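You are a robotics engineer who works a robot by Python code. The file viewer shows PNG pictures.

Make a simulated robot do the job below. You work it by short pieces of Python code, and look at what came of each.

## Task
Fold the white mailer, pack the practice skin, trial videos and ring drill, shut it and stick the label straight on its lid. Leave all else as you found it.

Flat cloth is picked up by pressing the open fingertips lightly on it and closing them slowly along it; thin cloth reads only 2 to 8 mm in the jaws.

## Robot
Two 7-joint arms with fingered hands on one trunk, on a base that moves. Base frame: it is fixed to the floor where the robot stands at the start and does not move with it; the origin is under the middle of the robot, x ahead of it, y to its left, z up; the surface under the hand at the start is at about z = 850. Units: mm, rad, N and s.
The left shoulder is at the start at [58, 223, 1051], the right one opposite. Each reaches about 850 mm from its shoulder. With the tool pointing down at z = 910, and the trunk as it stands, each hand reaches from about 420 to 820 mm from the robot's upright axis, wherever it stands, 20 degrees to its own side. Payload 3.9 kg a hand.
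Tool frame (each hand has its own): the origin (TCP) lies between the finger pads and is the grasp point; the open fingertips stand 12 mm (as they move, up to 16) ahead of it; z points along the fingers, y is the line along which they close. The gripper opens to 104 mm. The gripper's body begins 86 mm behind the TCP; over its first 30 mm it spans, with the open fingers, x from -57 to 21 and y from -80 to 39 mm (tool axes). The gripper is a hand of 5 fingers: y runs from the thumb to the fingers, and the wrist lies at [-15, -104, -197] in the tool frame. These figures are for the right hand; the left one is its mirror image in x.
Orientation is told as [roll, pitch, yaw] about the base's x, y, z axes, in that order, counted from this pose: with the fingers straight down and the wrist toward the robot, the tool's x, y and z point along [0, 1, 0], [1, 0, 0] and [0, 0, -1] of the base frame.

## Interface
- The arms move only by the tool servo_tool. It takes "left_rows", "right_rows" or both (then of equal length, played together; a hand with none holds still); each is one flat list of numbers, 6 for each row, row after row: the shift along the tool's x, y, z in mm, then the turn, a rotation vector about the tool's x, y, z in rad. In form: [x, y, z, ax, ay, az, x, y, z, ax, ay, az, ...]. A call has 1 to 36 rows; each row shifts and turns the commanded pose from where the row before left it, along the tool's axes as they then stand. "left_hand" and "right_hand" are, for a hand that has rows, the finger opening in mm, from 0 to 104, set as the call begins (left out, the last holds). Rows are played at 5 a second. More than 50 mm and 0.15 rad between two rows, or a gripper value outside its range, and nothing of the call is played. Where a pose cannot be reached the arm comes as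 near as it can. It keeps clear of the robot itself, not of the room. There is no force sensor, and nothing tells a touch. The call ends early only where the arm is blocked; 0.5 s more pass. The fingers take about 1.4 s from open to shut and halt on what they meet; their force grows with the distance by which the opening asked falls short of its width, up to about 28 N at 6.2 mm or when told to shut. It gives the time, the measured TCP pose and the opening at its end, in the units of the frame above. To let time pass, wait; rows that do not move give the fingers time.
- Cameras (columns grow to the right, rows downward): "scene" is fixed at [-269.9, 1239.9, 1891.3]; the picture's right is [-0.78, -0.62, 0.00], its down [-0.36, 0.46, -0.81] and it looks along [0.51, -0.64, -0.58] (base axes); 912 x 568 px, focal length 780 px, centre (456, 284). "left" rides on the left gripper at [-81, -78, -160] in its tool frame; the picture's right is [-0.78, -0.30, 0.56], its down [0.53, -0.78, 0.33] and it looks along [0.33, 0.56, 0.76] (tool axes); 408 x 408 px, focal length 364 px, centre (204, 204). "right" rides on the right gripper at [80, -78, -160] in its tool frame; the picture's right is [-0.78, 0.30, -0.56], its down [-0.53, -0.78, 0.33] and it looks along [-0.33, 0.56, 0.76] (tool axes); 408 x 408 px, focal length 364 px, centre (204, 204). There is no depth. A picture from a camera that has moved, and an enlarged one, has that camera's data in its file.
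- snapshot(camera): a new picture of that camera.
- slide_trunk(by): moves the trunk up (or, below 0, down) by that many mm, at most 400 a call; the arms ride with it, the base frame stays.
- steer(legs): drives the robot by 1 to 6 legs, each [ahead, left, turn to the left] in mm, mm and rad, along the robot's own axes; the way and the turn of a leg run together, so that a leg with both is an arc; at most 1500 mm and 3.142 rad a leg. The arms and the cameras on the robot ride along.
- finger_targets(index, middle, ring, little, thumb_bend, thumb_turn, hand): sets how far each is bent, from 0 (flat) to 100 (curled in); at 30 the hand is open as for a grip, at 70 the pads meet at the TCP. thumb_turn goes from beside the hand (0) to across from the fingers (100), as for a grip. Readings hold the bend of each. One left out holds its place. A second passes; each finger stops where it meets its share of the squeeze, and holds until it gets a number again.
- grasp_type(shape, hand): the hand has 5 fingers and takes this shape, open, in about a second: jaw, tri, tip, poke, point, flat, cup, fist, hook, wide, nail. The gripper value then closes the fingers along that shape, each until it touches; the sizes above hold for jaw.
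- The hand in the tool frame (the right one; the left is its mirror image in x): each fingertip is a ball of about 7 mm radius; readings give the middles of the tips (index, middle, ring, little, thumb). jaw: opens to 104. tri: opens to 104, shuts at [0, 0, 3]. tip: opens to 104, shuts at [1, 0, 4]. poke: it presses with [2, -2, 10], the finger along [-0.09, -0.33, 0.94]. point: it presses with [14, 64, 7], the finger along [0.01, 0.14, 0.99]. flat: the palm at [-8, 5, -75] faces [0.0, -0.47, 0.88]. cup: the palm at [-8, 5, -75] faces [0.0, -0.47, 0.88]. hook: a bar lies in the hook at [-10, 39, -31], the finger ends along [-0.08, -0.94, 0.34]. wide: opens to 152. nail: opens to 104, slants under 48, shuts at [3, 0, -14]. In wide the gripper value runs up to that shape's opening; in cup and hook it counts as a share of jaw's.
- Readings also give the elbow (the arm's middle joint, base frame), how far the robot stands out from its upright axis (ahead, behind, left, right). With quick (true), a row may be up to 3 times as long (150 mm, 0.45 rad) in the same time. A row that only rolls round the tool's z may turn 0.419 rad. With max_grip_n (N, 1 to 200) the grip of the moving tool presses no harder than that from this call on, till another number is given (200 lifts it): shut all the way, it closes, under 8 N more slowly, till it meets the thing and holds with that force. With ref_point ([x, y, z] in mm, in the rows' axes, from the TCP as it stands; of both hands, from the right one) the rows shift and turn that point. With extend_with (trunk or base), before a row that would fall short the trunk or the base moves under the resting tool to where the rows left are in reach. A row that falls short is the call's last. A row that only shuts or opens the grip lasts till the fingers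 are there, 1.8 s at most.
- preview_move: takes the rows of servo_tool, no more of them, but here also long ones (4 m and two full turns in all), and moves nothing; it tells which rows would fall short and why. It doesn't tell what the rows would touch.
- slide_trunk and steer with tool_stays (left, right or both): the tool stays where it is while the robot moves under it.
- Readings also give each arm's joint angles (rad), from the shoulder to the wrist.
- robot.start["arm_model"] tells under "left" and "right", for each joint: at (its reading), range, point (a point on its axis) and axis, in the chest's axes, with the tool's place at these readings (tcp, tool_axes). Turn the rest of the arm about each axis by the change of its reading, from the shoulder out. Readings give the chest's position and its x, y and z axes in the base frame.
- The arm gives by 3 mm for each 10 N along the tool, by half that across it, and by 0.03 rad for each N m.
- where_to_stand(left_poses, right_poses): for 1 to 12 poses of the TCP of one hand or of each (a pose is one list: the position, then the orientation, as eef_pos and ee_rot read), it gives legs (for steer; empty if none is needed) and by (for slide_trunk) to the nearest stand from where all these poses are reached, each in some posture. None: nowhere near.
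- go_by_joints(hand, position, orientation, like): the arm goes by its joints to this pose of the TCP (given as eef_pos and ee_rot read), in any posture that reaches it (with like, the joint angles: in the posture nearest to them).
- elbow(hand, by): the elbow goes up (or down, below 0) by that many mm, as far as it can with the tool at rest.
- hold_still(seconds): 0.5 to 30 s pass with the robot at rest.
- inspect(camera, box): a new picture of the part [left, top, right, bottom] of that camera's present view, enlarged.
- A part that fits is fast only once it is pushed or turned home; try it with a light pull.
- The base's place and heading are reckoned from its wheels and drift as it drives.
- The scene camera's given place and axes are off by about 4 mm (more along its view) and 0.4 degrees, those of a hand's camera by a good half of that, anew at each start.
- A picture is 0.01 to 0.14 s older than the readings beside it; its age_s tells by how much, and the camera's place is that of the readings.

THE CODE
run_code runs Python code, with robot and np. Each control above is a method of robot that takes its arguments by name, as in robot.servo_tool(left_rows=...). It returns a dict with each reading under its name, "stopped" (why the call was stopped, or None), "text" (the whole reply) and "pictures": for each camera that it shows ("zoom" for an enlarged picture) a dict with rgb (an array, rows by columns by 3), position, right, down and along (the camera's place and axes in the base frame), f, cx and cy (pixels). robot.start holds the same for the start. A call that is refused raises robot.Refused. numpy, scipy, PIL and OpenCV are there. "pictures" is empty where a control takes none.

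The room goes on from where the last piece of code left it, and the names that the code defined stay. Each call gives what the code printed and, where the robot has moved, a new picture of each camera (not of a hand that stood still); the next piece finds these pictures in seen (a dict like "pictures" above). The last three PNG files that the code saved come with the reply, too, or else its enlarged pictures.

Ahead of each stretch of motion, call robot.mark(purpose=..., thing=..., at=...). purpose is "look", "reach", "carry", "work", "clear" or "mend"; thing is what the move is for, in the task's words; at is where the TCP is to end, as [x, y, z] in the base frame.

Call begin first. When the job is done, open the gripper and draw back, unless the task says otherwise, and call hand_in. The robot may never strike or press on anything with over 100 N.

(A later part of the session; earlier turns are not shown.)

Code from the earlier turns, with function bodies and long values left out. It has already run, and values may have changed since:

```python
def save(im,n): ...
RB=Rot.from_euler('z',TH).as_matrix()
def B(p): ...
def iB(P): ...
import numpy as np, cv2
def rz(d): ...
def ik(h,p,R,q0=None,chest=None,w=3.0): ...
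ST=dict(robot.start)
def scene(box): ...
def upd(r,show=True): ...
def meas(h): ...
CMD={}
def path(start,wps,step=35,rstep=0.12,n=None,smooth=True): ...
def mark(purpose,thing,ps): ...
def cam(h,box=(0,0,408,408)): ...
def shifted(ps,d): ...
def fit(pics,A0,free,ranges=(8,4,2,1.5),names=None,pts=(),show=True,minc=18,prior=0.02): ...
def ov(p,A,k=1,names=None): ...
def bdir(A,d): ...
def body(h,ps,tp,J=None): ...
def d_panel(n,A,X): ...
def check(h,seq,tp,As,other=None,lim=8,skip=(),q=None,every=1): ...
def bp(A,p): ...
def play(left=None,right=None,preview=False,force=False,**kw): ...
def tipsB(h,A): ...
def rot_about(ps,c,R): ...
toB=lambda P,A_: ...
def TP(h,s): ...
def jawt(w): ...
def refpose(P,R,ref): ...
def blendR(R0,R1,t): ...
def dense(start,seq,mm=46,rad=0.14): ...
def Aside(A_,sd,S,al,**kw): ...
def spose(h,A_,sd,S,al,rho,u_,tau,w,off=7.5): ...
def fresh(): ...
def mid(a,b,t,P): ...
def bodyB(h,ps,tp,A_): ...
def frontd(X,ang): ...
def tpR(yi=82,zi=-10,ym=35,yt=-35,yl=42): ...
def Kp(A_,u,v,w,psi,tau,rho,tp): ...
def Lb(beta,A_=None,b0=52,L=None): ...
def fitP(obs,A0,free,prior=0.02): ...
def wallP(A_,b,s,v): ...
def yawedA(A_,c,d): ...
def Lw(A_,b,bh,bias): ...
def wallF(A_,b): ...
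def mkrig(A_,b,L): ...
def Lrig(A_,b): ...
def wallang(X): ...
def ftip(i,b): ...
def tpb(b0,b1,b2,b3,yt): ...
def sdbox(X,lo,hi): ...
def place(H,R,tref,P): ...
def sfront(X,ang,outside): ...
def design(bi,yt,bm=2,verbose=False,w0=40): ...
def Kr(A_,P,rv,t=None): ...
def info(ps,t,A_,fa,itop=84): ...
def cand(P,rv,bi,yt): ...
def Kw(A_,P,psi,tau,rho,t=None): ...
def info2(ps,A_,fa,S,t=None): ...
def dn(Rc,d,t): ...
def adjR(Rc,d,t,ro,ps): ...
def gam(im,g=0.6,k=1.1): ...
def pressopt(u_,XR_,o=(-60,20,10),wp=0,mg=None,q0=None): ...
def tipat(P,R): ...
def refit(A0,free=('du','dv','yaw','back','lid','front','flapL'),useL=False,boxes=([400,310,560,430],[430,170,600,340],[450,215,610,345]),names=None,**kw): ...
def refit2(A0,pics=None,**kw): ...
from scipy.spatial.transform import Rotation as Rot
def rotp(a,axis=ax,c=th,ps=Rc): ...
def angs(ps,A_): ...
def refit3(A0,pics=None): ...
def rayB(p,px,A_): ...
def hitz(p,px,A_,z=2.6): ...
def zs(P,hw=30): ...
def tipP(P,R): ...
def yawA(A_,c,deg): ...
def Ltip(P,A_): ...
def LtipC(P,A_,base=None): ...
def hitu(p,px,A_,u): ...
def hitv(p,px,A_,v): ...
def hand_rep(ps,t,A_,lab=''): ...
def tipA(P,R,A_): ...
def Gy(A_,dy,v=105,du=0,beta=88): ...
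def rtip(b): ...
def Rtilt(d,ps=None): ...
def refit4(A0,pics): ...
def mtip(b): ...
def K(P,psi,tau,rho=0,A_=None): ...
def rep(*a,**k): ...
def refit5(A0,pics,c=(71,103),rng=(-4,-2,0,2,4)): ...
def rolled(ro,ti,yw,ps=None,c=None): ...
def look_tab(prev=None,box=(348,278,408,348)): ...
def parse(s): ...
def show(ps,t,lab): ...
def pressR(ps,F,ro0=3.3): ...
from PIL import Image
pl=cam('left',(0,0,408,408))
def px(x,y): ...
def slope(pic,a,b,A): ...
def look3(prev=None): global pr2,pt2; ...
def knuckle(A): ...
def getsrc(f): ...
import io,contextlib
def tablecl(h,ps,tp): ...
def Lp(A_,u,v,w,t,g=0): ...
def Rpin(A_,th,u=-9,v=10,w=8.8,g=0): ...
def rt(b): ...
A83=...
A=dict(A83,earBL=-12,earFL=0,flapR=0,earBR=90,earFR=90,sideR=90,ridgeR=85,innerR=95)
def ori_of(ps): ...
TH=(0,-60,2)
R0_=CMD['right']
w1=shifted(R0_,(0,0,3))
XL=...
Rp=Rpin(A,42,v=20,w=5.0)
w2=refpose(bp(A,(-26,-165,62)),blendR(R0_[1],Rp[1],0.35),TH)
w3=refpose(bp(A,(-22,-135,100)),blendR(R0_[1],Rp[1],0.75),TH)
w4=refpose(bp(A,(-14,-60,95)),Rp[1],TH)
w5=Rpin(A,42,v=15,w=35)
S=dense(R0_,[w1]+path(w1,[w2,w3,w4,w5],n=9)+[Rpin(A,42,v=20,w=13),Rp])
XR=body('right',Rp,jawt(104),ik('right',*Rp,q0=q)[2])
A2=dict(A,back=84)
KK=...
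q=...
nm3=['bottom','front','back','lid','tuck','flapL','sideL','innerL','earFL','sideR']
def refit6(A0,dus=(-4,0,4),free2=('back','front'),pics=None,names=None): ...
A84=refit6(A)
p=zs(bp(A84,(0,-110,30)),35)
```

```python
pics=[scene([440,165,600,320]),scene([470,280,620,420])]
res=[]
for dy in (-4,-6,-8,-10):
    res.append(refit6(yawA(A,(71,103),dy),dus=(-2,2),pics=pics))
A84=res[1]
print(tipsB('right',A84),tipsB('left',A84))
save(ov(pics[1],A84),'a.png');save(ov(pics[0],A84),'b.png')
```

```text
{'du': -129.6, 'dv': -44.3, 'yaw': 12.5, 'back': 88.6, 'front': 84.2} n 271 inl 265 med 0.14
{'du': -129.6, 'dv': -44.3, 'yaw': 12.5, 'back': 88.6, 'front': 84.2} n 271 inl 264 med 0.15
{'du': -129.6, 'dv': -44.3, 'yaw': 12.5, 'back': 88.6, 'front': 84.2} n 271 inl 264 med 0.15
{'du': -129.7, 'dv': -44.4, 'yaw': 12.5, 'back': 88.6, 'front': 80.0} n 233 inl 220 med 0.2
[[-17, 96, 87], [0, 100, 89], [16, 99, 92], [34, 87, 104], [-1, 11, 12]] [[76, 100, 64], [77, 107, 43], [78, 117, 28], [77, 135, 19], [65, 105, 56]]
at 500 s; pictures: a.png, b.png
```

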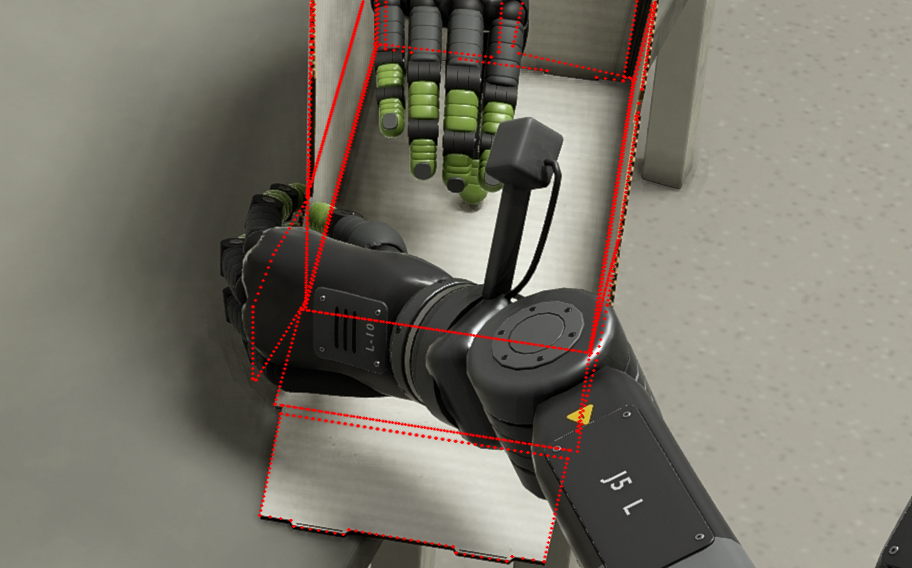

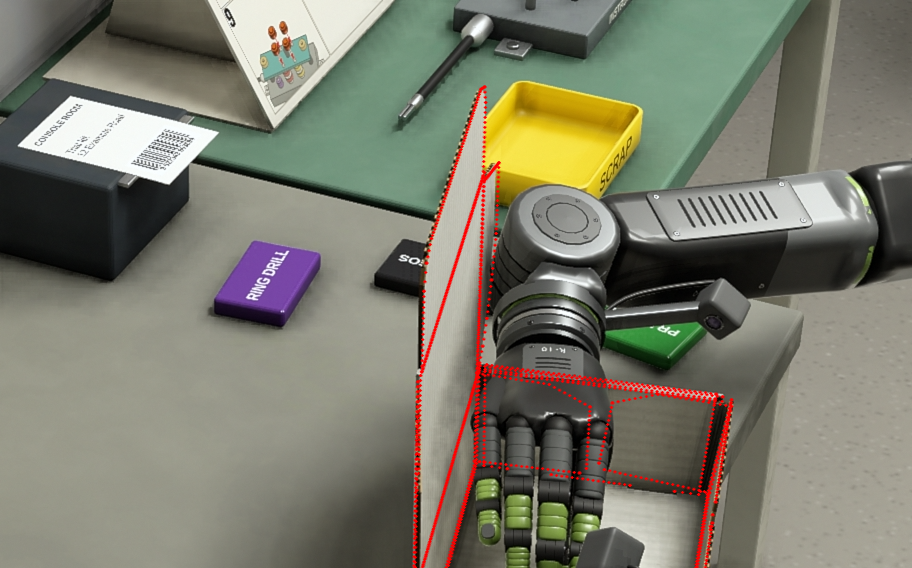

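```python
A=dict(A84,earBL=-12);A2=dict(A,back=84)
XR=body('right',meas('right'),np.array(ST['right_fingertips']),ik('right',*CMD['right'],q0=np.array(ST['right_joint angles']))[2])
q=np.array(ST['left_joint angles'])
for k,w_,eb,ef in KK:
    print(k,end=' ');q=check('left',[Lp(A2,*k)],TP('left',jawt(w_)),[dict(A2,earBL=eb,earFL=ef)],lim=4,q=q,other=XR)
P=[Lp(A2,*k[0]) for k in KK]
Ls=dense(CMD['left'],[shifted(CMD['left'],bdir(A,(0,3,0))),P[0],P[1]]+path(P[1],[P[2],P[3],P[4]],n=6)+path(P[4],[P[5]],n=3))
print(len(Ls))
Rp2=shifted(CMD['right'],(0,0,2.0))
mark('work','white mailer: fold the left ears in',P[-1])
r=play(left=Ls,right=[Rp2],left_hand=104)
pics=[scene([440,165,600,320]),scene([470,280,620,420])]
A85=refit6(A2,dus=(0,),pics=pics)
print(tipsB('right',A85),tipsB('left',A85))
save(scene([470,300,620,430])['rgb'],'a.png')
```

```text
(73, 125, 55, 24, -2) 0  [ 0.4  1.1 -0.9  2.   0.2 -0.1  2.1] elb [-440.  451.  204.] 
(74, 150, 52, 26, -8) 0  [ 0.7  1.3 -1.3  1.9  0.5  0.1  1.9] elb [-421.  466.  255.] 
(60, 172, 47, 30, -22) 0  [ 1.2  1.3 -1.8  1.8  0.   0.4  2.3] elb [-397.  467.  296.] 
(16, 174, 46, 30, -22) 0  [ 1.1  1.4 -1.8  2.   0.1  0.3  2.2] elb [-427.  476.  298.] idx-earBL:-4 mid-earBL:2
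(-28, 174, 46, 30, -22) 0  [ 0.9  1.4 -1.6  2.1  0.1  0.2  2.1] elb [-454.  481.  301.] idx-earBL:-7 mid-earBL:2
(-27, 153, 46, 30, -4) 0  [-0.3  1.2 -0.4  2.3  0.1 -0.2  2. ] elb [-521.  465.  224.] idx-earBL:-3 thumb-earFL:2
(-5, 146, 46, 30, -4) 0  [-0.1  1.2 -0.5  2.2  0.3 -0.2  1.8] elb [-506.  461.  212.] idx-earBL:-8 mid-earBL:-0 thumb-earFL:-2
(0, 126, 46, 30, -4) 0  [-0.1  1.1 -0.5  2.2  0.4 -0.3  1.7] elb [-499.  449.  186.] idx-earBL:-6 mid-earBL:3 thumb-earFL:0
(0, 112, 46, 30, -4) 0  [-0.1  1.  -0.5  2.2  0.5 -0.4  1.6] elb [-497.  438.  167.] idx-earBL:-6 mid-earBL:2 thumb-earFL:-1
13
NOTE ["left joints allow a turn about the tool's z of: [6.283, -2.094]", "right joints allow a turn about the tool's z of: [0.873, -2.094]"]
t 503.0
left [-191.8   99.3   49.1] jaw 100.2  err [-2.7  0.1  3.1] [-0.  -0.2 -0.2] q [-0.37  1.19 -0.3   2.32  0.3  -0.21  1.77] elb [-531.  460.  212.]
right [-144.6    7.8   51. ] jaw 98.3  err [-0.2  1.1  2.4] [-0.1 -0.   0.3] q [ 0.74  0.37 -0.93  1.46  2.08 -1.16 -1.38] elb [-284. -390.  114.]
{'du': -125.8, 'dv': -45.6, 'yaw': 13.4, 'back': 86.1, 'front': 84.0} n 304 inl 294 med 0.22
[[-17, 100, 86], [0, 104, 88], [16, 103, 92], [33, 90, 103], [1, 12, 11]] [[28, 146, 54], [28, 153, 38], [31, 165, 25], [30, 189, 21], [-91, 161, 48]]
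at 503 s; pictures: scene, left, a.png
```

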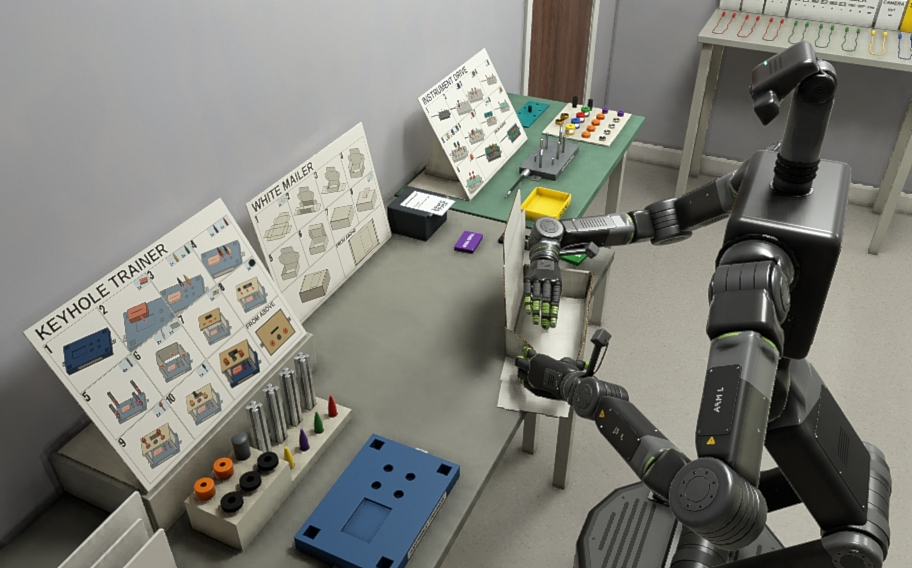

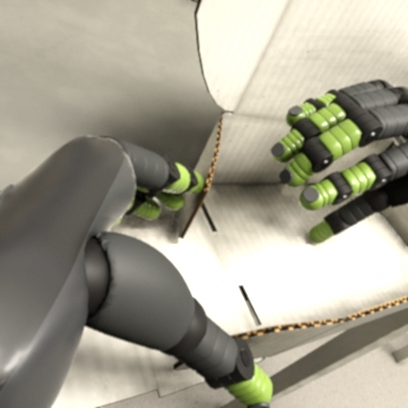

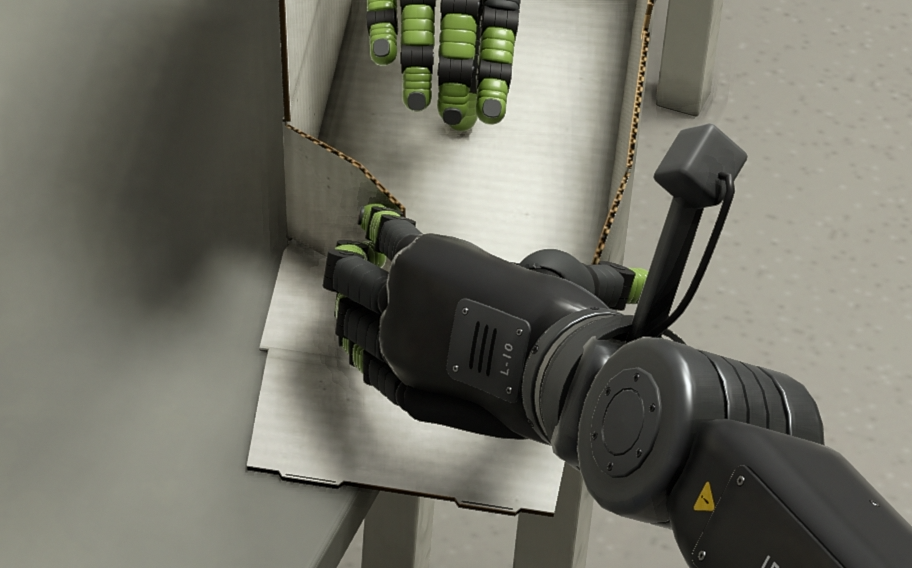

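```python
A2=dict(A85)
P6=Lp(A2,-3,142,43,30,-3);P7=Lp(A2,2,124,43,30,-2);P8=Lp(A2,2,108,43,30,-2)
r=play(left=path(CMD['left'],[P6],n=3),left_hand=60)
print(tipsB('left',A85))
r=play(left=path(CMD['left'],[P7,P8],n=4),left_hand=30)
pics=[scene([440,165,600,320]),scene([470,280,620,420])]
A86=refit6(A2,dus=(0,),pics=pics,names=[n for n in nm3 if n!='earFL'])
print(tipsB('right',A86),tipsB('left',A86))
save(scene([470,300,620,430])['rgb'],'a.png')
```

```text
NOTE ["left joints allow a turn about the tool's z of: [6.283, -2.094]"]
t 504.3
left [-165.    93.1   43. ] jaw 72.3  err [-3.3  1.3  0. ] [-0.1 -0.2 -0.2] q [-0.2   1.13 -0.42  2.27  0.34 -0.28  1.74] elb [-515.  453.  192.]
right [-144.3    7.3   51.4] jaw 99.4  err [0.1 0.6 2.8] [ 0.1 -0.2  0.4] q [ 0.75  0.37 -0.93  1.46  2.08 -1.16 -1.38] elb [-287. -392.  112.]
[[26, 136, 47], [30, 144, 31], [32, 156, 18], [33, 173, 12], [-50, 142, 41]]
NOTE ["left joints allow a turn about the tool's z of: [6.283, -2.094]"]
t 506.7
left [-150.9   58.9   42.5] jaw 29.1  err [-2.  -1.1 -0.5] [-0.1 -0.3 -0.5] q [-0.06  0.99 -0.52  2.26  0.34 -0.41  1.69] elb [-502.  429.  152.]
right [-145.3    7.6   51.1] jaw 99.1  err [-1.   0.9  2.5] [-0.1  0.1  0.3] q [ 0.75  0.37 -0.93  1.46  2.08 -1.16 -1.37] elb [-284. -388.  116.]
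{'du': -126.3, 'dv': -48.5, 'yaw': 12.6, 'back': 84.6, 'front': 83.7} n 285 inl 269 med 0.22
[[-18, 103, 87], [-1, 107, 88], [15, 106, 92], [33, 93, 103], [-1, 12, 10]] [[17, 104, 46], [20, 112, 31], [22, 123, 17], [24, 141, 11], [-21, 109, 41]]
at 507 s; pictures: scene, left, a.png
```

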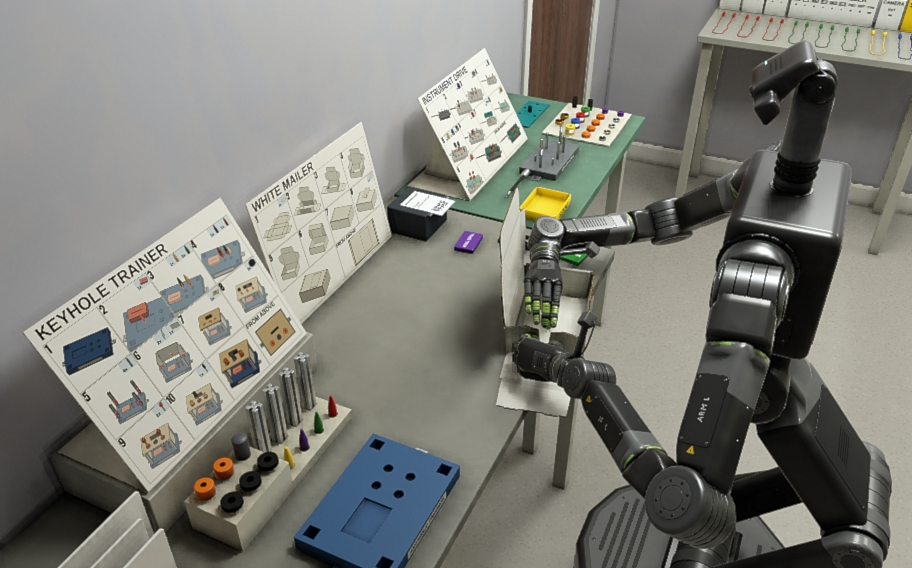

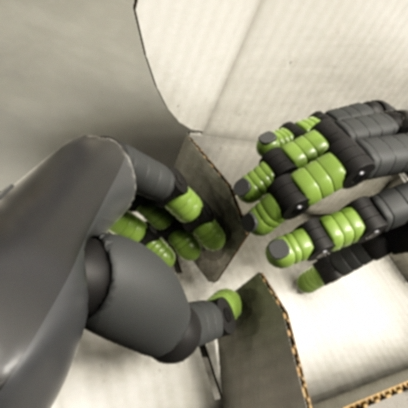

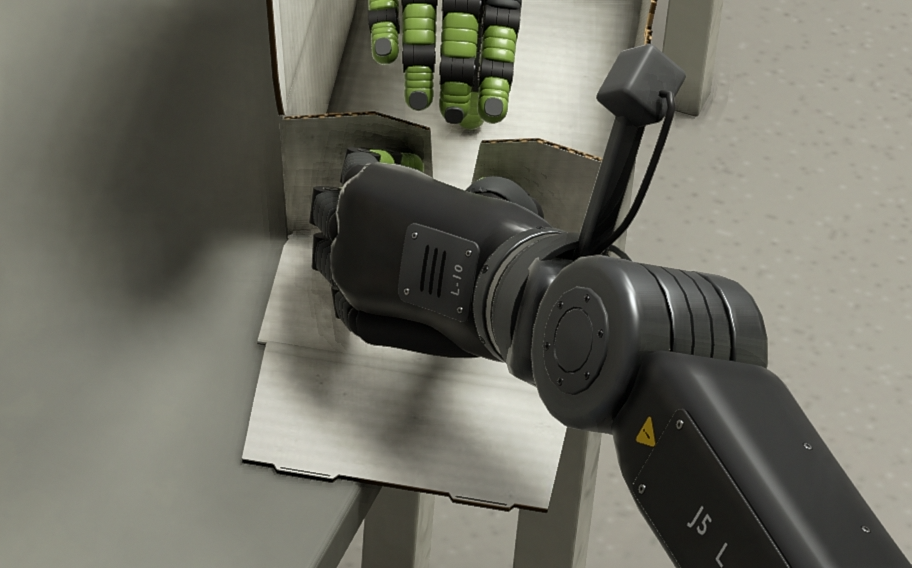

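```python
A=dict(A86,earBL=102,earFL=102)
tR=np.array(ST['right_fingertips'])
cT=bp(A,(-1,12,10))
def Rtilt(d,ps=None):
    return rot_about(ps or CMD['right'],cT,Rot.from_rotvec(bdir(A,(-1,0,0))*np.radians(d)).as_matrix())
Lh=Lp(A,1,113,44,30,-2)
XL=body('left',Lh,TP('left',jawt(64)),ik('left',*Lh,q0=np.array(ST['left_joint angles']))[2])
q=np.array(ST['right_joint angles'])
for d in (8,14,20,26):
    s=Rtilt(d)
    print(d,np.round([toB(iB(s[0]+s[1]@t),A) for t in tR]).astype(int).tolist(),end=' ');q=check('right',[s],tR,[A],lim=6,q=q,other=XL)
print([np.round(toB(iB(Lh[0]+Lh[1]@t),A)) for t in TP('left',jawt(64))])
play(left=[Lh],right=[CMD['right']]+[Rtilt(d) for d in (6,13,20,25)],preview=True)
Image.fromarray(pl['rgb']).resize((50,50)).save('a.png')
```

```text
8 [[-18, 111, 71], [0, 115, 72], [16, 115, 75], [33, 104, 89], [0, 10, 8]] 0  [ 0.8  0.3 -0.9  1.5  1.9 -1.2 -1.2] elb [-282. -378.  114.] thumb-bottom:-3 idx-earFL:5 wrist-flapR:2 thumb-table:-1 HANDS idx/thumb:21
14 [[-18, 117, 60], [0, 121, 61], [16, 121, 64], [33, 112, 79], [0, 10, 8]] 0  [ 0.8  0.3 -1.   1.5  1.8 -1.2 -1.1] elb [-272. -375.  123.] thumb-bottom:-3 wrist-lid:5 lit-earBL:3 wrist-flapR:4 thumb-table:-1 HANDS idx/thumb:14
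20 [[-18, 122, 49], [0, 126, 49], [16, 127, 53], [33, 118, 68], [0, 10, 8]] 0  [ 0.9  0.3 -1.   1.5  1.7 -1.2 -1. ] elb [-259. -374.  136.] thumb-bottom:-3 wrist-lid:5 lit-earBL:-1 wrist-flapR:5 thumb-table:-1 HANDS lit/idx:6
26 [[-18, 125, 37], [0, 129, 37], [16, 130, 40], [33, 124, 56], [0, 10, 8]] 0  [ 0.9  0.3 -1.1  1.5  1.7 -1.2 -1. ] elb [-246. -370.  152.] thumb-bottom:-2 wrist-lid:6 lit-earBL:-5 thumb-table:-1 HANDS lit/idx:2
[array([ 39., 105.,  47.]), array([ 40., 113.,  32.]), array([ 41., 125.,  19.]), array([ 41., 147.,  15.]), array([-39., 111.,  42.])]
PREVIEW: every row is in reach
at 507 s; pictures: scene, a.png
```

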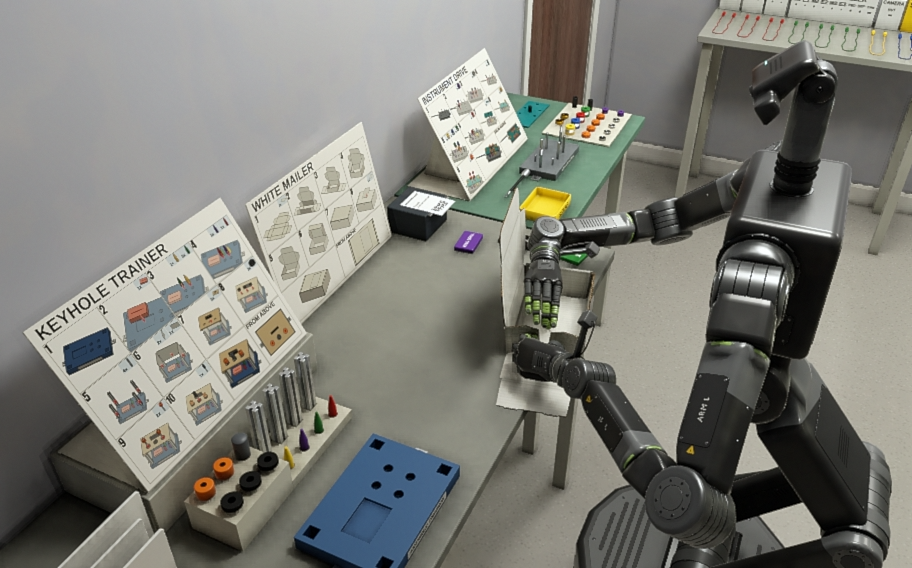

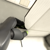

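```python
mark('work','white mailer: hold the left ears in',Rtilt(20))
r=play(left=[Lh],right=[CMD['right'],Rtilt(4)]+[Rtilt(d) for d in (10,16,20)],left_hand=64)
pics=[scene([440,165,600,320]),scene([470,280,620,420])]
A87=refit6(A,dus=(0,),pics=pics,names=[n for n in nm3 if n!='earFL'])
print(tipsB('right',A87),tipsB('left',A87))
A=dict(A87,earBL=86,earFL=87,sideL=0,ridgeL=0,innerL=0)
schedL=[(0,0,54,-44,82,104),(10,8,52,-43,82,104),(22,16,50,-38,80,104),(36,21,50,-30,76,104),(50,26,50,-22,72,89),(62,31,50,-14,70,74),(72,37,50,-8,68,59),(80,42,50,-4,64,50)]
SP=[spose('left',A,'L',*s) for s in schedL];PS=[s[0] for s in SP]
und=shifted(PS[0],(0,0,-12));pre=shifted(PS[0],bdir(A,(-4,42,-14)))
Wa=Lp(A,-2,175,52,32,-2)
Wb=(B(bp(A,(-30,270,60))),blendR(Wa[1],pre[1],0.3))
Wc=(B(bp(A,(-58,325,10))),blendR(Wa[1],pre[1],0.75))
S1=dense(CMD['left'],path(CMD['left'],[Wa,Wb,Wc,shifted(pre,bdir(A,(-2,8,8))),shifted(und,bdir(A,(0,22,-2))),und],n=15))
XR=body('right',meas('right'),np.array(ST['right_fingertips']),ik('right',*CMD['right'],q0=np.array(ST['right_joint angles']))[2])
q=np.array(ST['left_joint angles'])
for i,s in enumerate(S1):
    print(np.round(toB(iB(s[0]),A)),end=' ');q=check('left',[s],TP('left',jawt(min(104,64+15*i))),[A],lim=10,q=q,other=XR)
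for (ps_,At),s in zip(SP[:6],schedL):
    print(s[:2],'TCP',np.round(toB(iB(ps_[0]),A)),end=' ');q=check('left',[ps_],TP('left',jawt(s[5])),[At],lim=10,q=q,other=XR)
    print('   right vs side',{n:round(float(d_panel(n,At,XR).min())) for n in ('sideL','innerL')})
play(left=S1+PS[:5],preview=True)
save(scene([470,290,620,420])['rgb'],'a.png')
```

```text
NOTE ["left joints allow a turn about the tool's z of: [6.283, -2.094]", "right joints allow a turn about the tool's z of: [3.491, -2.269]"]
t 508.4
left [-149.5   62.6   44.3] jaw 48.4  err [0.4 0.7 0.3] [ 0.2 -0.1  0. ] q [-0.05  1.01 -0.52  2.27  0.35 -0.41  1.68] elb [-496.  436.  159.]
right [-148.5   17.8   30.9] jaw 100.0  err [-1.9  0.9  0.3] [0.1 0.2 0. ] q [ 0.93  0.36 -1.13  1.54  1.82 -1.1  -1.05] elb [-246. -386.  153.]
{'du': -123.7, 'dv': -53.4, 'yaw': 12.5, 'back': 84.5, 'front': 83.8} n 290 inl 274 med 0.23
[[-21, 128, 49], [-3, 132, 49], [12, 133, 53], [30, 125, 68], [-2, 16, 9]] [[31, 112, 46], [35, 120, 33], [40, 131, 20], [43, 149, 14], [-26, 118, 43]]
[ -1. 158.  50.] 0  [-0.2  1.2 -0.4  2.3  0.5 -0.3  1.7] elb [-513.  456.  199.] HANDS idx/lit:16
[ -5. 191.  54.] 0  [-0.4  1.2 -0.2  2.2  0.5 -0.1  1.6] elb [-533.  467.  229.] 
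[-12. 221.  57.] 0  [-0.7  1.3  0.   2.2  0.5  0.1  1.5] elb [-554.  471.  250.] 
[-21. 248.  59.] 0  [-0.8  1.2  0.2  2.1  0.1  0.3  1.7] elb [-585.  461.  243.] 
[-29. 268.  60.] 0  [-0.8  1.   0.3  2.  -0.2  0.5  1.9] elb [-619.  436.  208.] 
[-36. 283.  58.] 0  [-0.7  0.8  0.3  2.  -0.4  0.7  2. ] elb [-639.  403.  168.] 
[-43. 297.  53.] 0  [-0.7  0.7  0.4  1.8 -0.5  1.   2. ] elb [-643.  373.  134.] 
[-49. 309.  43.] 0  [-0.6  0.6  0.4  1.7 -0.5  1.2  1.9] elb [-635.  355.  113.] 
[-54. 318.  32.] 0  [-0.5  0.6  0.3  1.6 -0.5  1.3  1.7] elb [-620.  357.  106.] 
[-57. 324.  19.] 0  [-0.5  0.7  0.2  1.5 -0.3  1.4  1.5] elb [-599.  375.  112.] 
[-58. 325.   3.] 0  [-0.4  0.8 -0.   1.3 -0.2  1.5  1.3] elb [-567.  394.  120.] 
[-59. 322. -26.] 0  [-0.2  0.8 -0.3  1.1 -0.1  1.7  1.1] elb [-525.  397.  115.] 
[-60. 315. -56.] 0  [ 0.1  0.8 -0.6  0.9 -0.1  1.9  0.9] elb [-478.  385.  102.] 
[-59. 299. -74.] 0  [ 0.2  0.7 -0.9  0.7 -0.   2.   0.7] elb [-444.  371.   95.] 
[-55. 259. -75.] 0  [ 0.2  0.7 -0.9  0.8 -0.   1.9  0.7] elb [-443.  366.   92.] idx-innerL:8 mid-innerL:2 ring-innerL:6
(0, 0) TCP [-55. 259. -63.] 0  [ 0.2  0.8 -0.9  0.9  0.   1.8  0.7] elb [-450.  377.   99.] idx-innerL:-4 mid-innerL:-7 ring-innerL:-5 lit-innerL:2
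   right vs side {'sideL': 40, 'innerL': 69}
(10, 8) TCP [-54. 256. -33.] 0  [ 0.1  0.9 -0.8  1.1  0.   1.7  0.7] elb [-465.  397.  116.] idx-innerL:0 mid-innerL:-4 ring-innerL:-1 lit-innerL:6
   right vs side {'sideL': 36, 'innerL': 60}
(22, 16) TCP [-49. 246.  -1.] 0  [ 0.1  0.9 -0.8  1.3  0.   1.6  0.8] elb [-476.  416.  137.] idx-innerL:1 mid-innerL:0 ring-innerL:0
   right vs side {'sideL': 30, 'innerL': 50}
(36, 21) TCP [-41. 230.  30.] 0  [ 0.1  1.  -0.7  1.5  0.   1.4  0.8] elb [-478.  434.  161.] idx-innerL:1 mid-innerL:0 ring-innerL:2
   right vs side {'sideL': 21, 'innerL': 37}
(50, 26) TCP [-33. 204.  61.] 0  [ 0.1  1.1 -0.7  1.6  0.   1.2  0.8] elb [-475.  446.  182.] idx-innerL:1 mid-innerL:0 ring-innerL:3
   right vs side {'sideL': 10, 'innerL': 24}
(62, 31) TCP [-25. 175.  81.] 0  [ 0.2  1.1 -0.7  1.7  0.   1.1  0.9] elb [-466.  446.  184.] idx-innerL:1 mid-innerL:0 ring-innerL:4
   right vs side {'sideL': 0, 'innerL': 10}
PREVIEW: every row is in reach
at 508 s; pictures: scene, right, left, a.png
```

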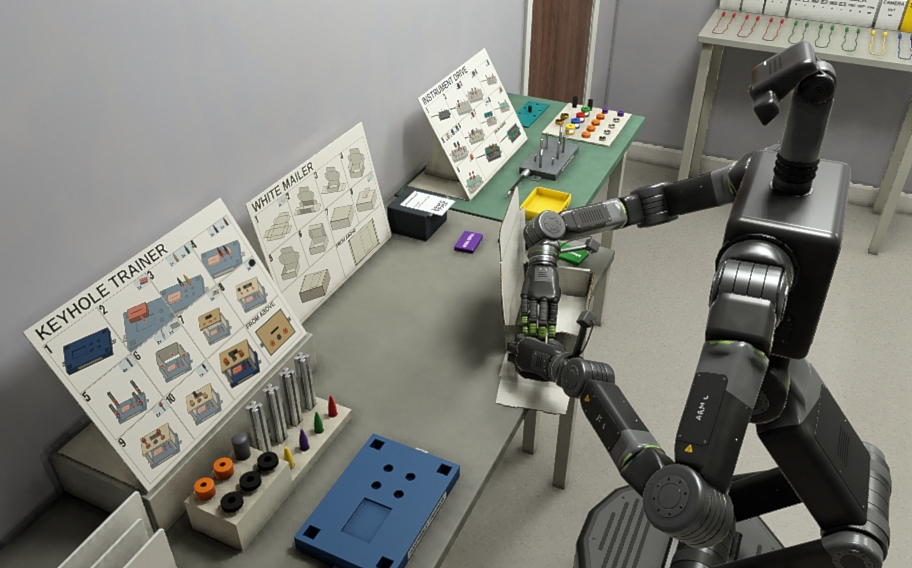

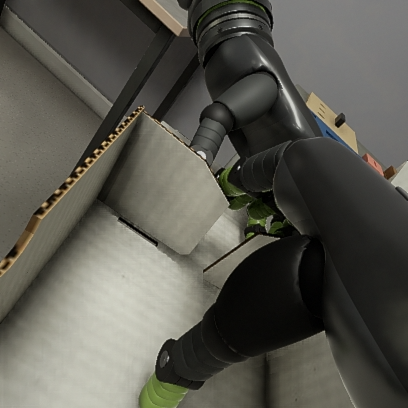

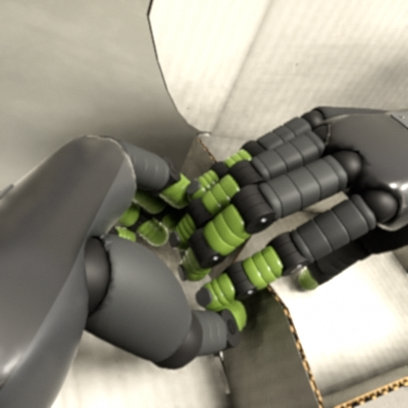

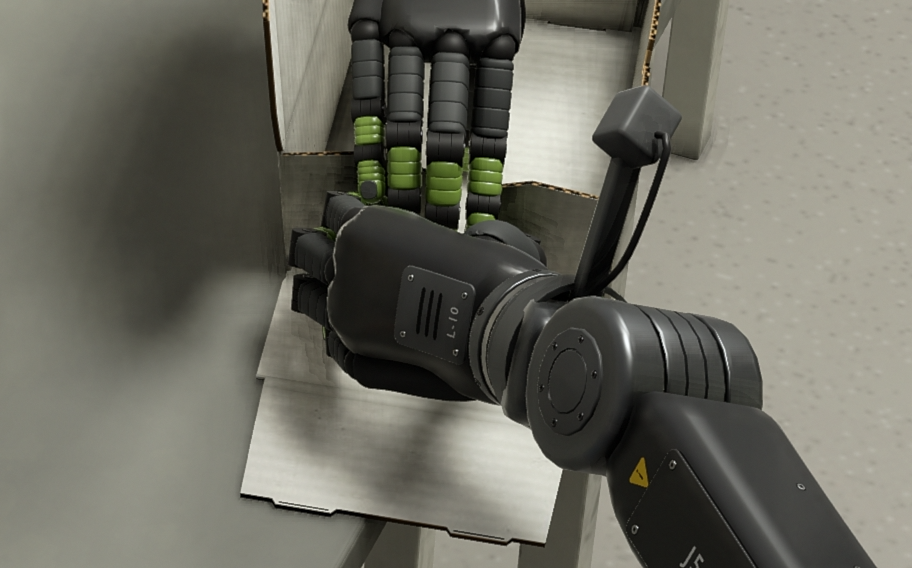

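```python
fresh();print(ST['left_width'],tipsB('left',A))
upd(robot.finger_targets(index=38,middle=41,ring=41,hand='right'),False)
print(ST['right_bend'],ST['left_width'],tipsB('right',A))
mark('reach','white mailer: get under the left side panel',und)
r=play(left=[shifted(CMD['left'],bdir(A,(0,4,0)))]+S1,right=[shifted(CMD['right'],(0,0,-2.0))],left_hand=104)
pics=[scene([440,165,600,320]),scene([470,280,620,420])]
A88=refit6(A,dus=(0,),pics=pics,names=[n for n in nm3 if n!='earFL'])
A88=fit(pics,A88,['earBL','earFL','sideL'],ranges=(8,4,2))
print(tipsB('right',A88),tipsB('left',A88))
save(ov(scene([470,290,620,430]),A88),'a.png')
```

```text
48.4 [[31, 112, 46], [35, 120, 33], [40, 131, 20], [43, 149, 14], [-26, 118, 43]]
[30.0, 41.0, 41.0, 30.0, 36.0, 98.0] 65.1 [[-21, 128, 53], [-2, 118, 46], [15, 117, 49], [31, 124, 70], [-3, 21, 11]]
NOTE ["left joints allow a turn about the tool's z of: [4.189, -2.443]", "right joints allow a turn about the tool's z of: [3.491, -2.269]"]
t 513.7
left [-234.7  187.7  -73.4] jaw 96.0  err [-1.3  0.1  2. ] [-0.2 -0.1 -0.1] q [ 0.07  0.59 -0.37  0.84 -0.36  1.9   0.89] elb [-469.  335.   66.]
right [-147.1   16.9   33.3] fingers 87.4  err [-0.4 -0.   4.7] [-0.6 -0.1  0. ] q [ 0.94  0.36 -1.14  1.54  1.81 -1.1  -1.03] elb [-247. -383.  152.]
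{'du': -124.2, 'dv': -53.7, 'yaw': 12.5, 'back': 84.4, 'front': 84.2} n 349 inl 335 med 0.27
{'earBL': 97.0, 'earFL': 85.8, 'sideL': -0.0} n 418 inl 375 med 0.3
[[-14, 116, 47], [-1, 119, 46], [14, 119, 49], [32, 124, 70], [-3, 21, 10]] [[-63, 249, -15], [-45, 247, -15], [-29, 250, -16], [-13, 271, -13], [-57, 266, -133]]
at 517 s; pictures: scene, right, left, a.png
```

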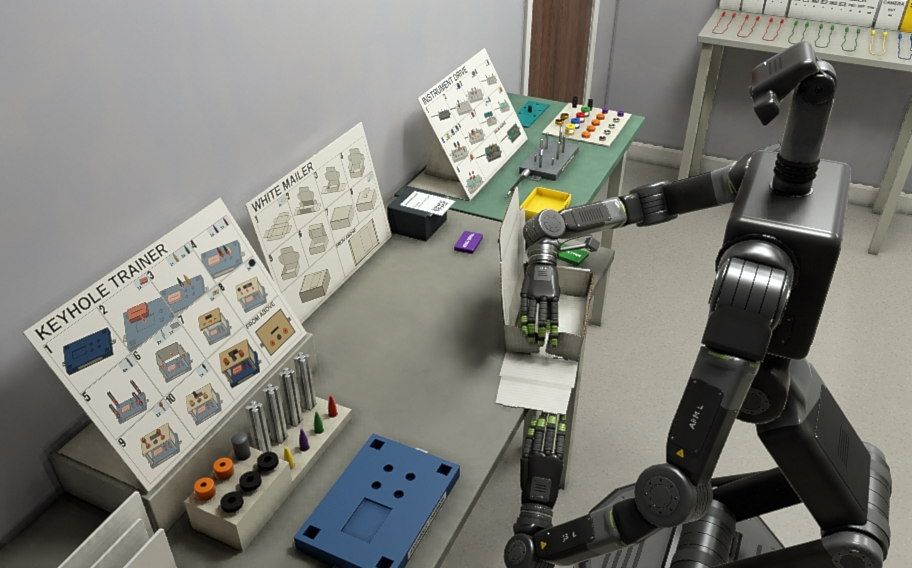

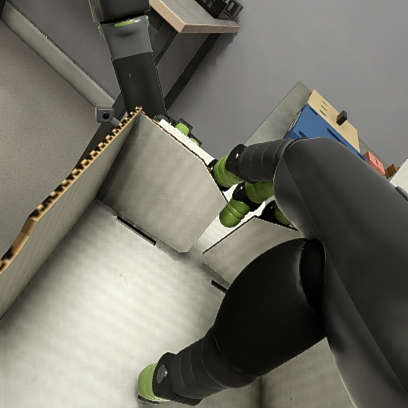

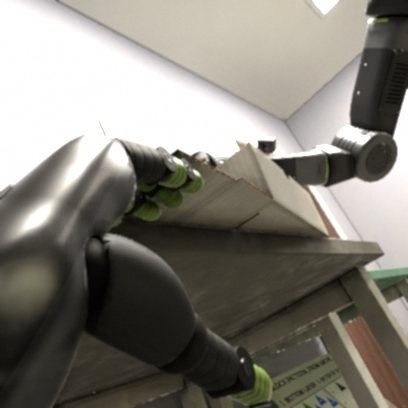

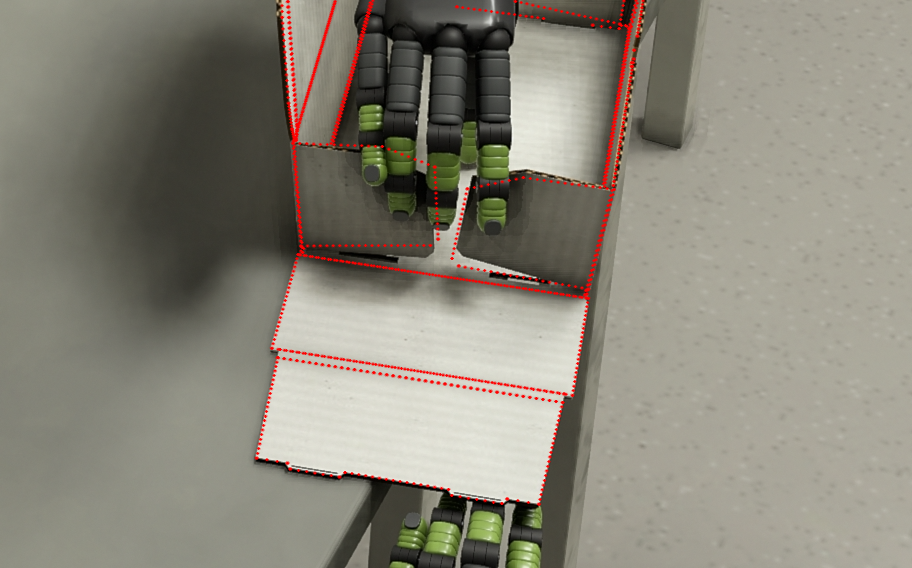

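```python
A=dict(A88,earBL=90,earFL=90,sideL=0)
schedL=[(0,0,54,-44,82,104),(10,8,52,-43,82,104),(22,16,50,-38,80,104),(36,21,50,-30,76,104),(50,26,50,-22,72,104),(60,30,50,-16,70,104)]
SP=[spose('left',A,'L',*s) for s in schedL];PS=[s[0] for s in SP]
XR=body('right',meas('right'),np.array(ST['right_fingertips']),ik('right',*CMD['right'],q0=np.array(ST['right_joint angles']))[2])
q=np.array(ST['left_joint angles'])
for (ps_,At),s in zip(SP[3:],schedL[3:]):
    print(s[:2],'TCP',np.round(toB(iB(ps_[0]),A)),end=' ');q=check('left',[ps_],TP('left',jawt(s[5])),[At],lim=10,q=q,other=XR)
    print('   right vs side',{n:round(float(d_panel(n,At,XR).min())) for n in ('sideL','innerL')})
mark('work','white mailer: fold the left side wall up',PS[-1])
r=play(left=dense(CMD['left'],path(CMD['left'],PS,n=10)))
pics=[scene([440,165,600,320]),scene([470,280,620,420])]
A89=fit(pics+[cam('right')],Aside(A,'L',58,30),['sideL','ridgeL','innerL'],ranges=(12,8,4,2))
print(tipsB('right',A89),tipsB('left',A89))
save(ov(scene([470,280,620,420]),A89),'a.png')
```

```text
(36, 21) TCP [-41. 230.  30.] 0  [-0.1  0.9 -0.4  1.5 -0.2  1.4  1. ] elb [-507.  409.  127.] idx-innerL:1 mid-innerL:0 ring-innerL:2
   right vs side {'sideL': 26, 'innerL': 47}
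(50, 26) TCP [-33. 206.  54.] 0  [-0.   1.  -0.4  1.6 -0.1  1.3  1. ] elb [-498.  425.  147.] idx-innerL:1 mid-innerL:0 ring-innerL:3
   right vs side {'sideL': 18, 'innerL': 31}
(60, 30) TCP [-27. 185.  66.] 0  [ 0.   1.  -0.5  1.7 -0.1  1.2  1. ] elb [-488.  429.  153.] idx-innerL:1 mid-innerL:0 ring-innerL:3
   right vs side {'sideL': 12, 'innerL': 21}
NOTE ["left joints allow a turn about the tool's z of: [6.283, -4.887]"]
t 520.0
left [-191.3  120.2   65.2] jaw 96.1  err [-0.9 -0.9 -0.7] [-0.2 -0.3 -0.1] q [-0.09  0.87 -0.29  1.69 -0.33  1.19  1.15] elb [-505.  406.  124.]
right [-147.2   17.    33.2] fingers 95.7  err [-0.5  0.1  4.6] [-0.7 -0.   0.1] q [ 0.94  0.36 -1.14  1.54  1.81 -1.1  -1.03] elb [-247. -383.  152.]
{'sideL': 69.0, 'ridgeL': -33.3, 'innerL': 48.4} n 437 inl 347 med 0.36
[[-25, 123, 50], [-1, 119, 46], [20, 120, 49], [34, 125, 70], [-3, 21, 10]] [[-34, 162, 120], [-18, 160, 121], [-1, 163, 120], [15, 183, 126], [-29, 203, 9]]
at 523 s; pictures: scene, left, a.png
```

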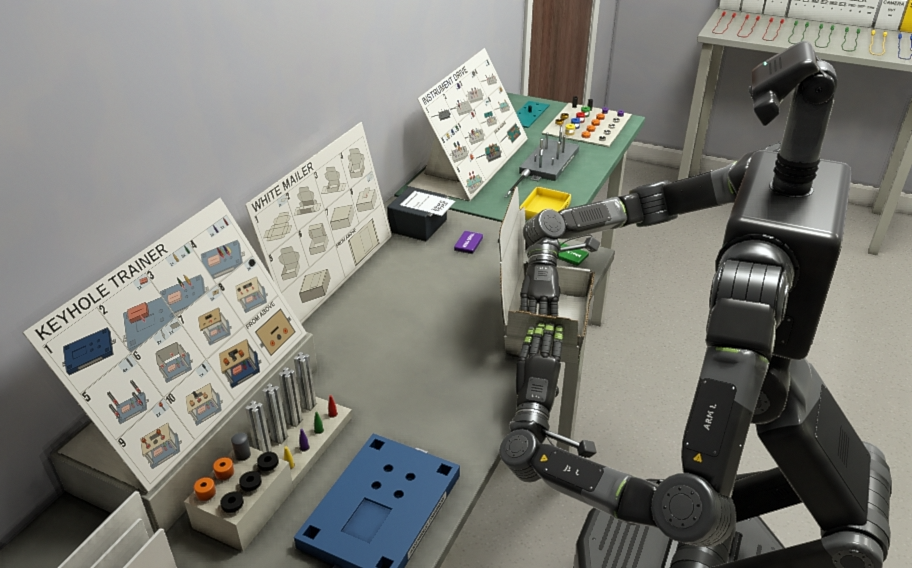

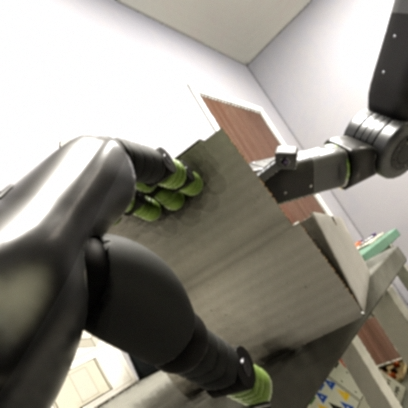

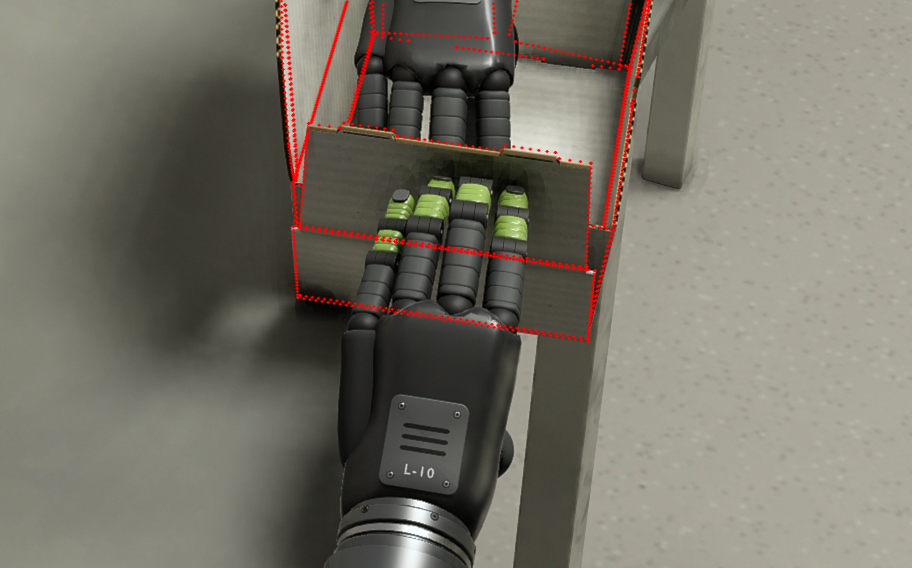

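```python
A=Aside(dict(A88,earBL=88,earFL=88),'L',66,18)
pr=cam('right');save(pr['rgb'],'a.png')
fresh();tR=np.array(ST['right_fingertips']);print(tR,ST['right_bend'])
cT=bp(A,(-3,21,10))
XL=body('left',meas('left'),np.array(ST['left_fingertips']),ik('left',*CMD['left'],q0=np.array(ST['left_joint angles']))[2])
Sa=[Rtilt(-7),Rtilt(-14),shifted(Rtilt(-20),(0,0,3)),shifted(Rtilt(-20),(0,0,14))]
def Rbeak(A_,u,v,w,th=8,g=0):
    t=np.radians(th);y=np.array([0,np.cos(t),np.sin(t)]);z=np.array([0,np.sin(t),-np.cos(t)]);x=np.cross(y,z)
    return (B(bp(A_,(u,v,w))),RB@rz(A_['yaw']+g)@np.c_[x,y,z])
Bk=Rbeak(A,-8,-28,9.5,th=8,g=-15)
Sb=path(Sa[-1],[(B(bp(A,(-6,25,68))),blendR(Sa[-1][1],Bk[1],0.45)),Rbeak(A,-8,-22,42,th=10,g=-14)],n=6)+[Rbeak(A,-8,-28,22,th=8,g=-15),Rbeak(A,-8,-28,14,th=8,g=-15),Bk]
q=np.array(ST['right_joint angles'])
for i,s in enumerate(Sa+Sb):
    tp=tR if i<4 else jawt(max(0,96-13*(i-3)))
    print(np.round(toB(iB(s[0]+s[1]@tp[1]),A)),end=' ');q=check('right',[s],tp,[A],lim=6,q=q,other=XL)
XR=body('right',Bk,jawt(0),ik('right',*Bk,q0=q)[2])
print([round(float(d_panel('innerL',Aside(A,'L',90,al),XR).min())) for al in (40,70,90,110,130)])
play(right=dense(CMD['right'],Sa+Sb),preview=True)
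```

```text
[[ 12.9  53.1   3. ]
 [-10.6  45.8   3.8]
 [-31.   45.8   0.1]
 [-44.7  57.1 -18.7]
 [  0.6 -57.5   2. ]] [35.0, 41.0, 41.0, 30.0, 37.0, 98.0]
[ -0. 114.  54.] 0  [ 0.8  0.3 -1.   1.5  1.8 -1.2 -1.2] elb [-270. -380.  125.] thumb-bottom:-6 wrist-lid:5 mid-earBL:0 ring-earBL:-7 lit-earBL:-1 idx-earFL:-6 mid-earFL:-1 wrist-flapR:4 thumb-table:-4
[ -0. 108.  65.] 0  [ 0.7  0.3 -0.9  1.5  1.9 -1.2 -1.3] elb [-288. -374.  105.] thumb-bottom:-5 mid-earBL:3 ring-earBL:-3 idx-earFL:-5 mid-earFL:3 wrist-flapR:3 thumb-table:-4
[ -0. 102.  76.] 0  [ 0.7  0.3 -0.8  1.4  1.9 -1.3 -1.3] elb [-301. -367.   91.] thumb-bottom:-2 wrist-flapR:2 thumb-table:-0
[ -0. 102.  87.] 0  [ 0.7  0.3 -0.8  1.5  1.9 -1.3 -1.3] elb [-300. -367.   92.] wrist-flapR:3
[ 3. 92. 90.] 0  [ 0.7  0.4 -0.8  1.6  1.9 -1.2 -1.2] elb [-298. -386.  101.] 
[ 6. 75. 85.] 0  [ 0.7  0.4 -0.8  1.6  1.8 -1.2 -1. ] elb [-294. -404.  112.] 
[ 7. 56. 79.] 0  [ 0.8  0.5 -0.9  1.7  1.7 -1.1 -0.9] elb [-290. -422.  126.] 
[ 8. 36. 69.] 0  [ 0.8  0.5 -0.9  1.8  1.6 -1.1 -0.8] elb [-287. -437.  140.] 
[ 8. 14. 56.] 0  [ 0.8  0.6 -1.   1.8  1.6 -1.1 -0.7] elb [-285. -451.  154.] 
[ 7. -8. 41.] 0  [ 0.9  0.6 -1.   1.9  1.5 -1.1 -0.6] elb [-283. -462.  166.] 
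[  5. -20.  19.] 0  [ 0.9  0.6 -1.1  1.8  1.4 -1.  -0.6] elb [-284. -464.  167.] 
[  5. -23.  11.] 0  [ 0.9  0.6 -1.1  1.8  1.4 -1.  -0.6] elb [-285. -464.  166.] idx-bottom:1 mid-bottom:1 ring-bottom:5 thumb-bottom:-1 idx-table:3 mid-table:3 thumb-table:1
[  5. -23.   7.] 0  [ 0.9  0.6 -1.1  1.8  1.4 -1.  -0.6] elb [-286. -464.  166.] idx-bottom:-3 mid-bottom:-3 ring-bottom:1 thumb-bottom:-6 idx-table:-1 mid-table:-1 ring-table:3 thumb-table:-4
[84, 52, 40, 33, 45]
PREVIEW: every row is in reach
at 525 s; pictures: scene, left, a.png
```

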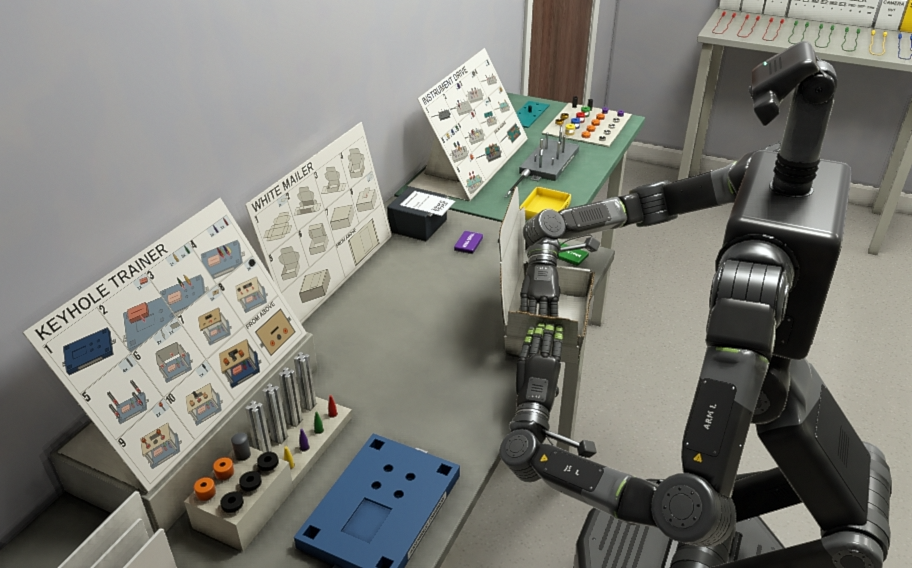

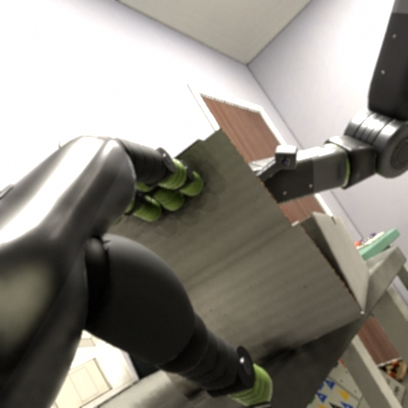

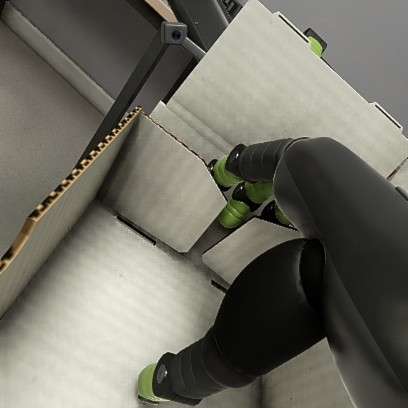

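```python
mark('work','white mailer: hold its floor down',Bk)
r=play(right=dense(CMD['right'],Sa))
r=play(right=dense(CMD['right'],Sb),right_hand=0)
pics=[scene([440,165,600,320]),scene([470,280,620,420])]
nm4=['bottom','front','back','lid','tuck','flapL','sideR']
A90=refit6(A,dus=(-4,0,4),pics=pics,names=nm4)
pr=cam('right')
A90=fit(pics+[pr],dict(A90,sideL=62,ridgeL=8,innerL=8),['sideL','innerL','earFL'],ranges=(12,8,4,2))
print(tipsB('right',A90),tipsB('left',A90))
save(ov(scene([470,250,620,420]),A90),'a.png');save(ov(pr,A90),'b.png')
```

```text
NOTE ["right joints allow a turn about the tool's z of: [0.698, -2.094]"]
t 526.4
left [-190.7  120.6   65.4] jaw 101.0  err [-0.3 -0.5 -0.5] [-0.2 -0.2 -0.2] q [-0.09  0.87 -0.29  1.69 -0.33  1.19  1.15] elb [-506.  405.  123.]
right [-144.     9.1   57.9] fingers 88.4  err [ 0.6  1.5 -1.6] [0.  0.2 0.6] q [ 0.76  0.37 -0.93  1.48  2.08 -1.16 -1.36] elb [-282. -386.  114.]
NOTE ["right joints allow a turn about the tool's z of: [2.094, -2.793]"]
t 528.7
left [-193.1  119.2   65.2] jaw 101.0  err [-2.6 -1.9 -0.7] [-0.1 -0.3 -0.1] q [-0.09  0.87 -0.29  1.69 -0.33  1.19  1.15] elb [-506.  407.  124.]
right [-125.6  -83.    18. ] jaw 26.9  err [ 0.4 -0.3  8.5] [-0.4 -0.1  0.1] q [ 0.95  0.65 -1.18  1.84  1.46 -0.98 -0.57] elb [-277. -469.  181.]
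{'du': -130.2, 'dv': -57.5, 'yaw': 11.2, 'back': 83.5, 'front': 85.1} n 69 inl 57 med 0.28
{'sideL': 71.8, 'innerL': -1.5, 'earFL': 76.2} n 110 inl 81 med 0.57
[[-2, -9, 16], [13, -17, 16], [29, -16, 20], [48, -4, 35], [-8, -51, 12]] [[-33, 163, 120], [-16, 162, 119], [0, 165, 120], [15, 185, 126], [-28, 204, 9]]
at 530 s; pictures: scene, right, a.png, b.png
```

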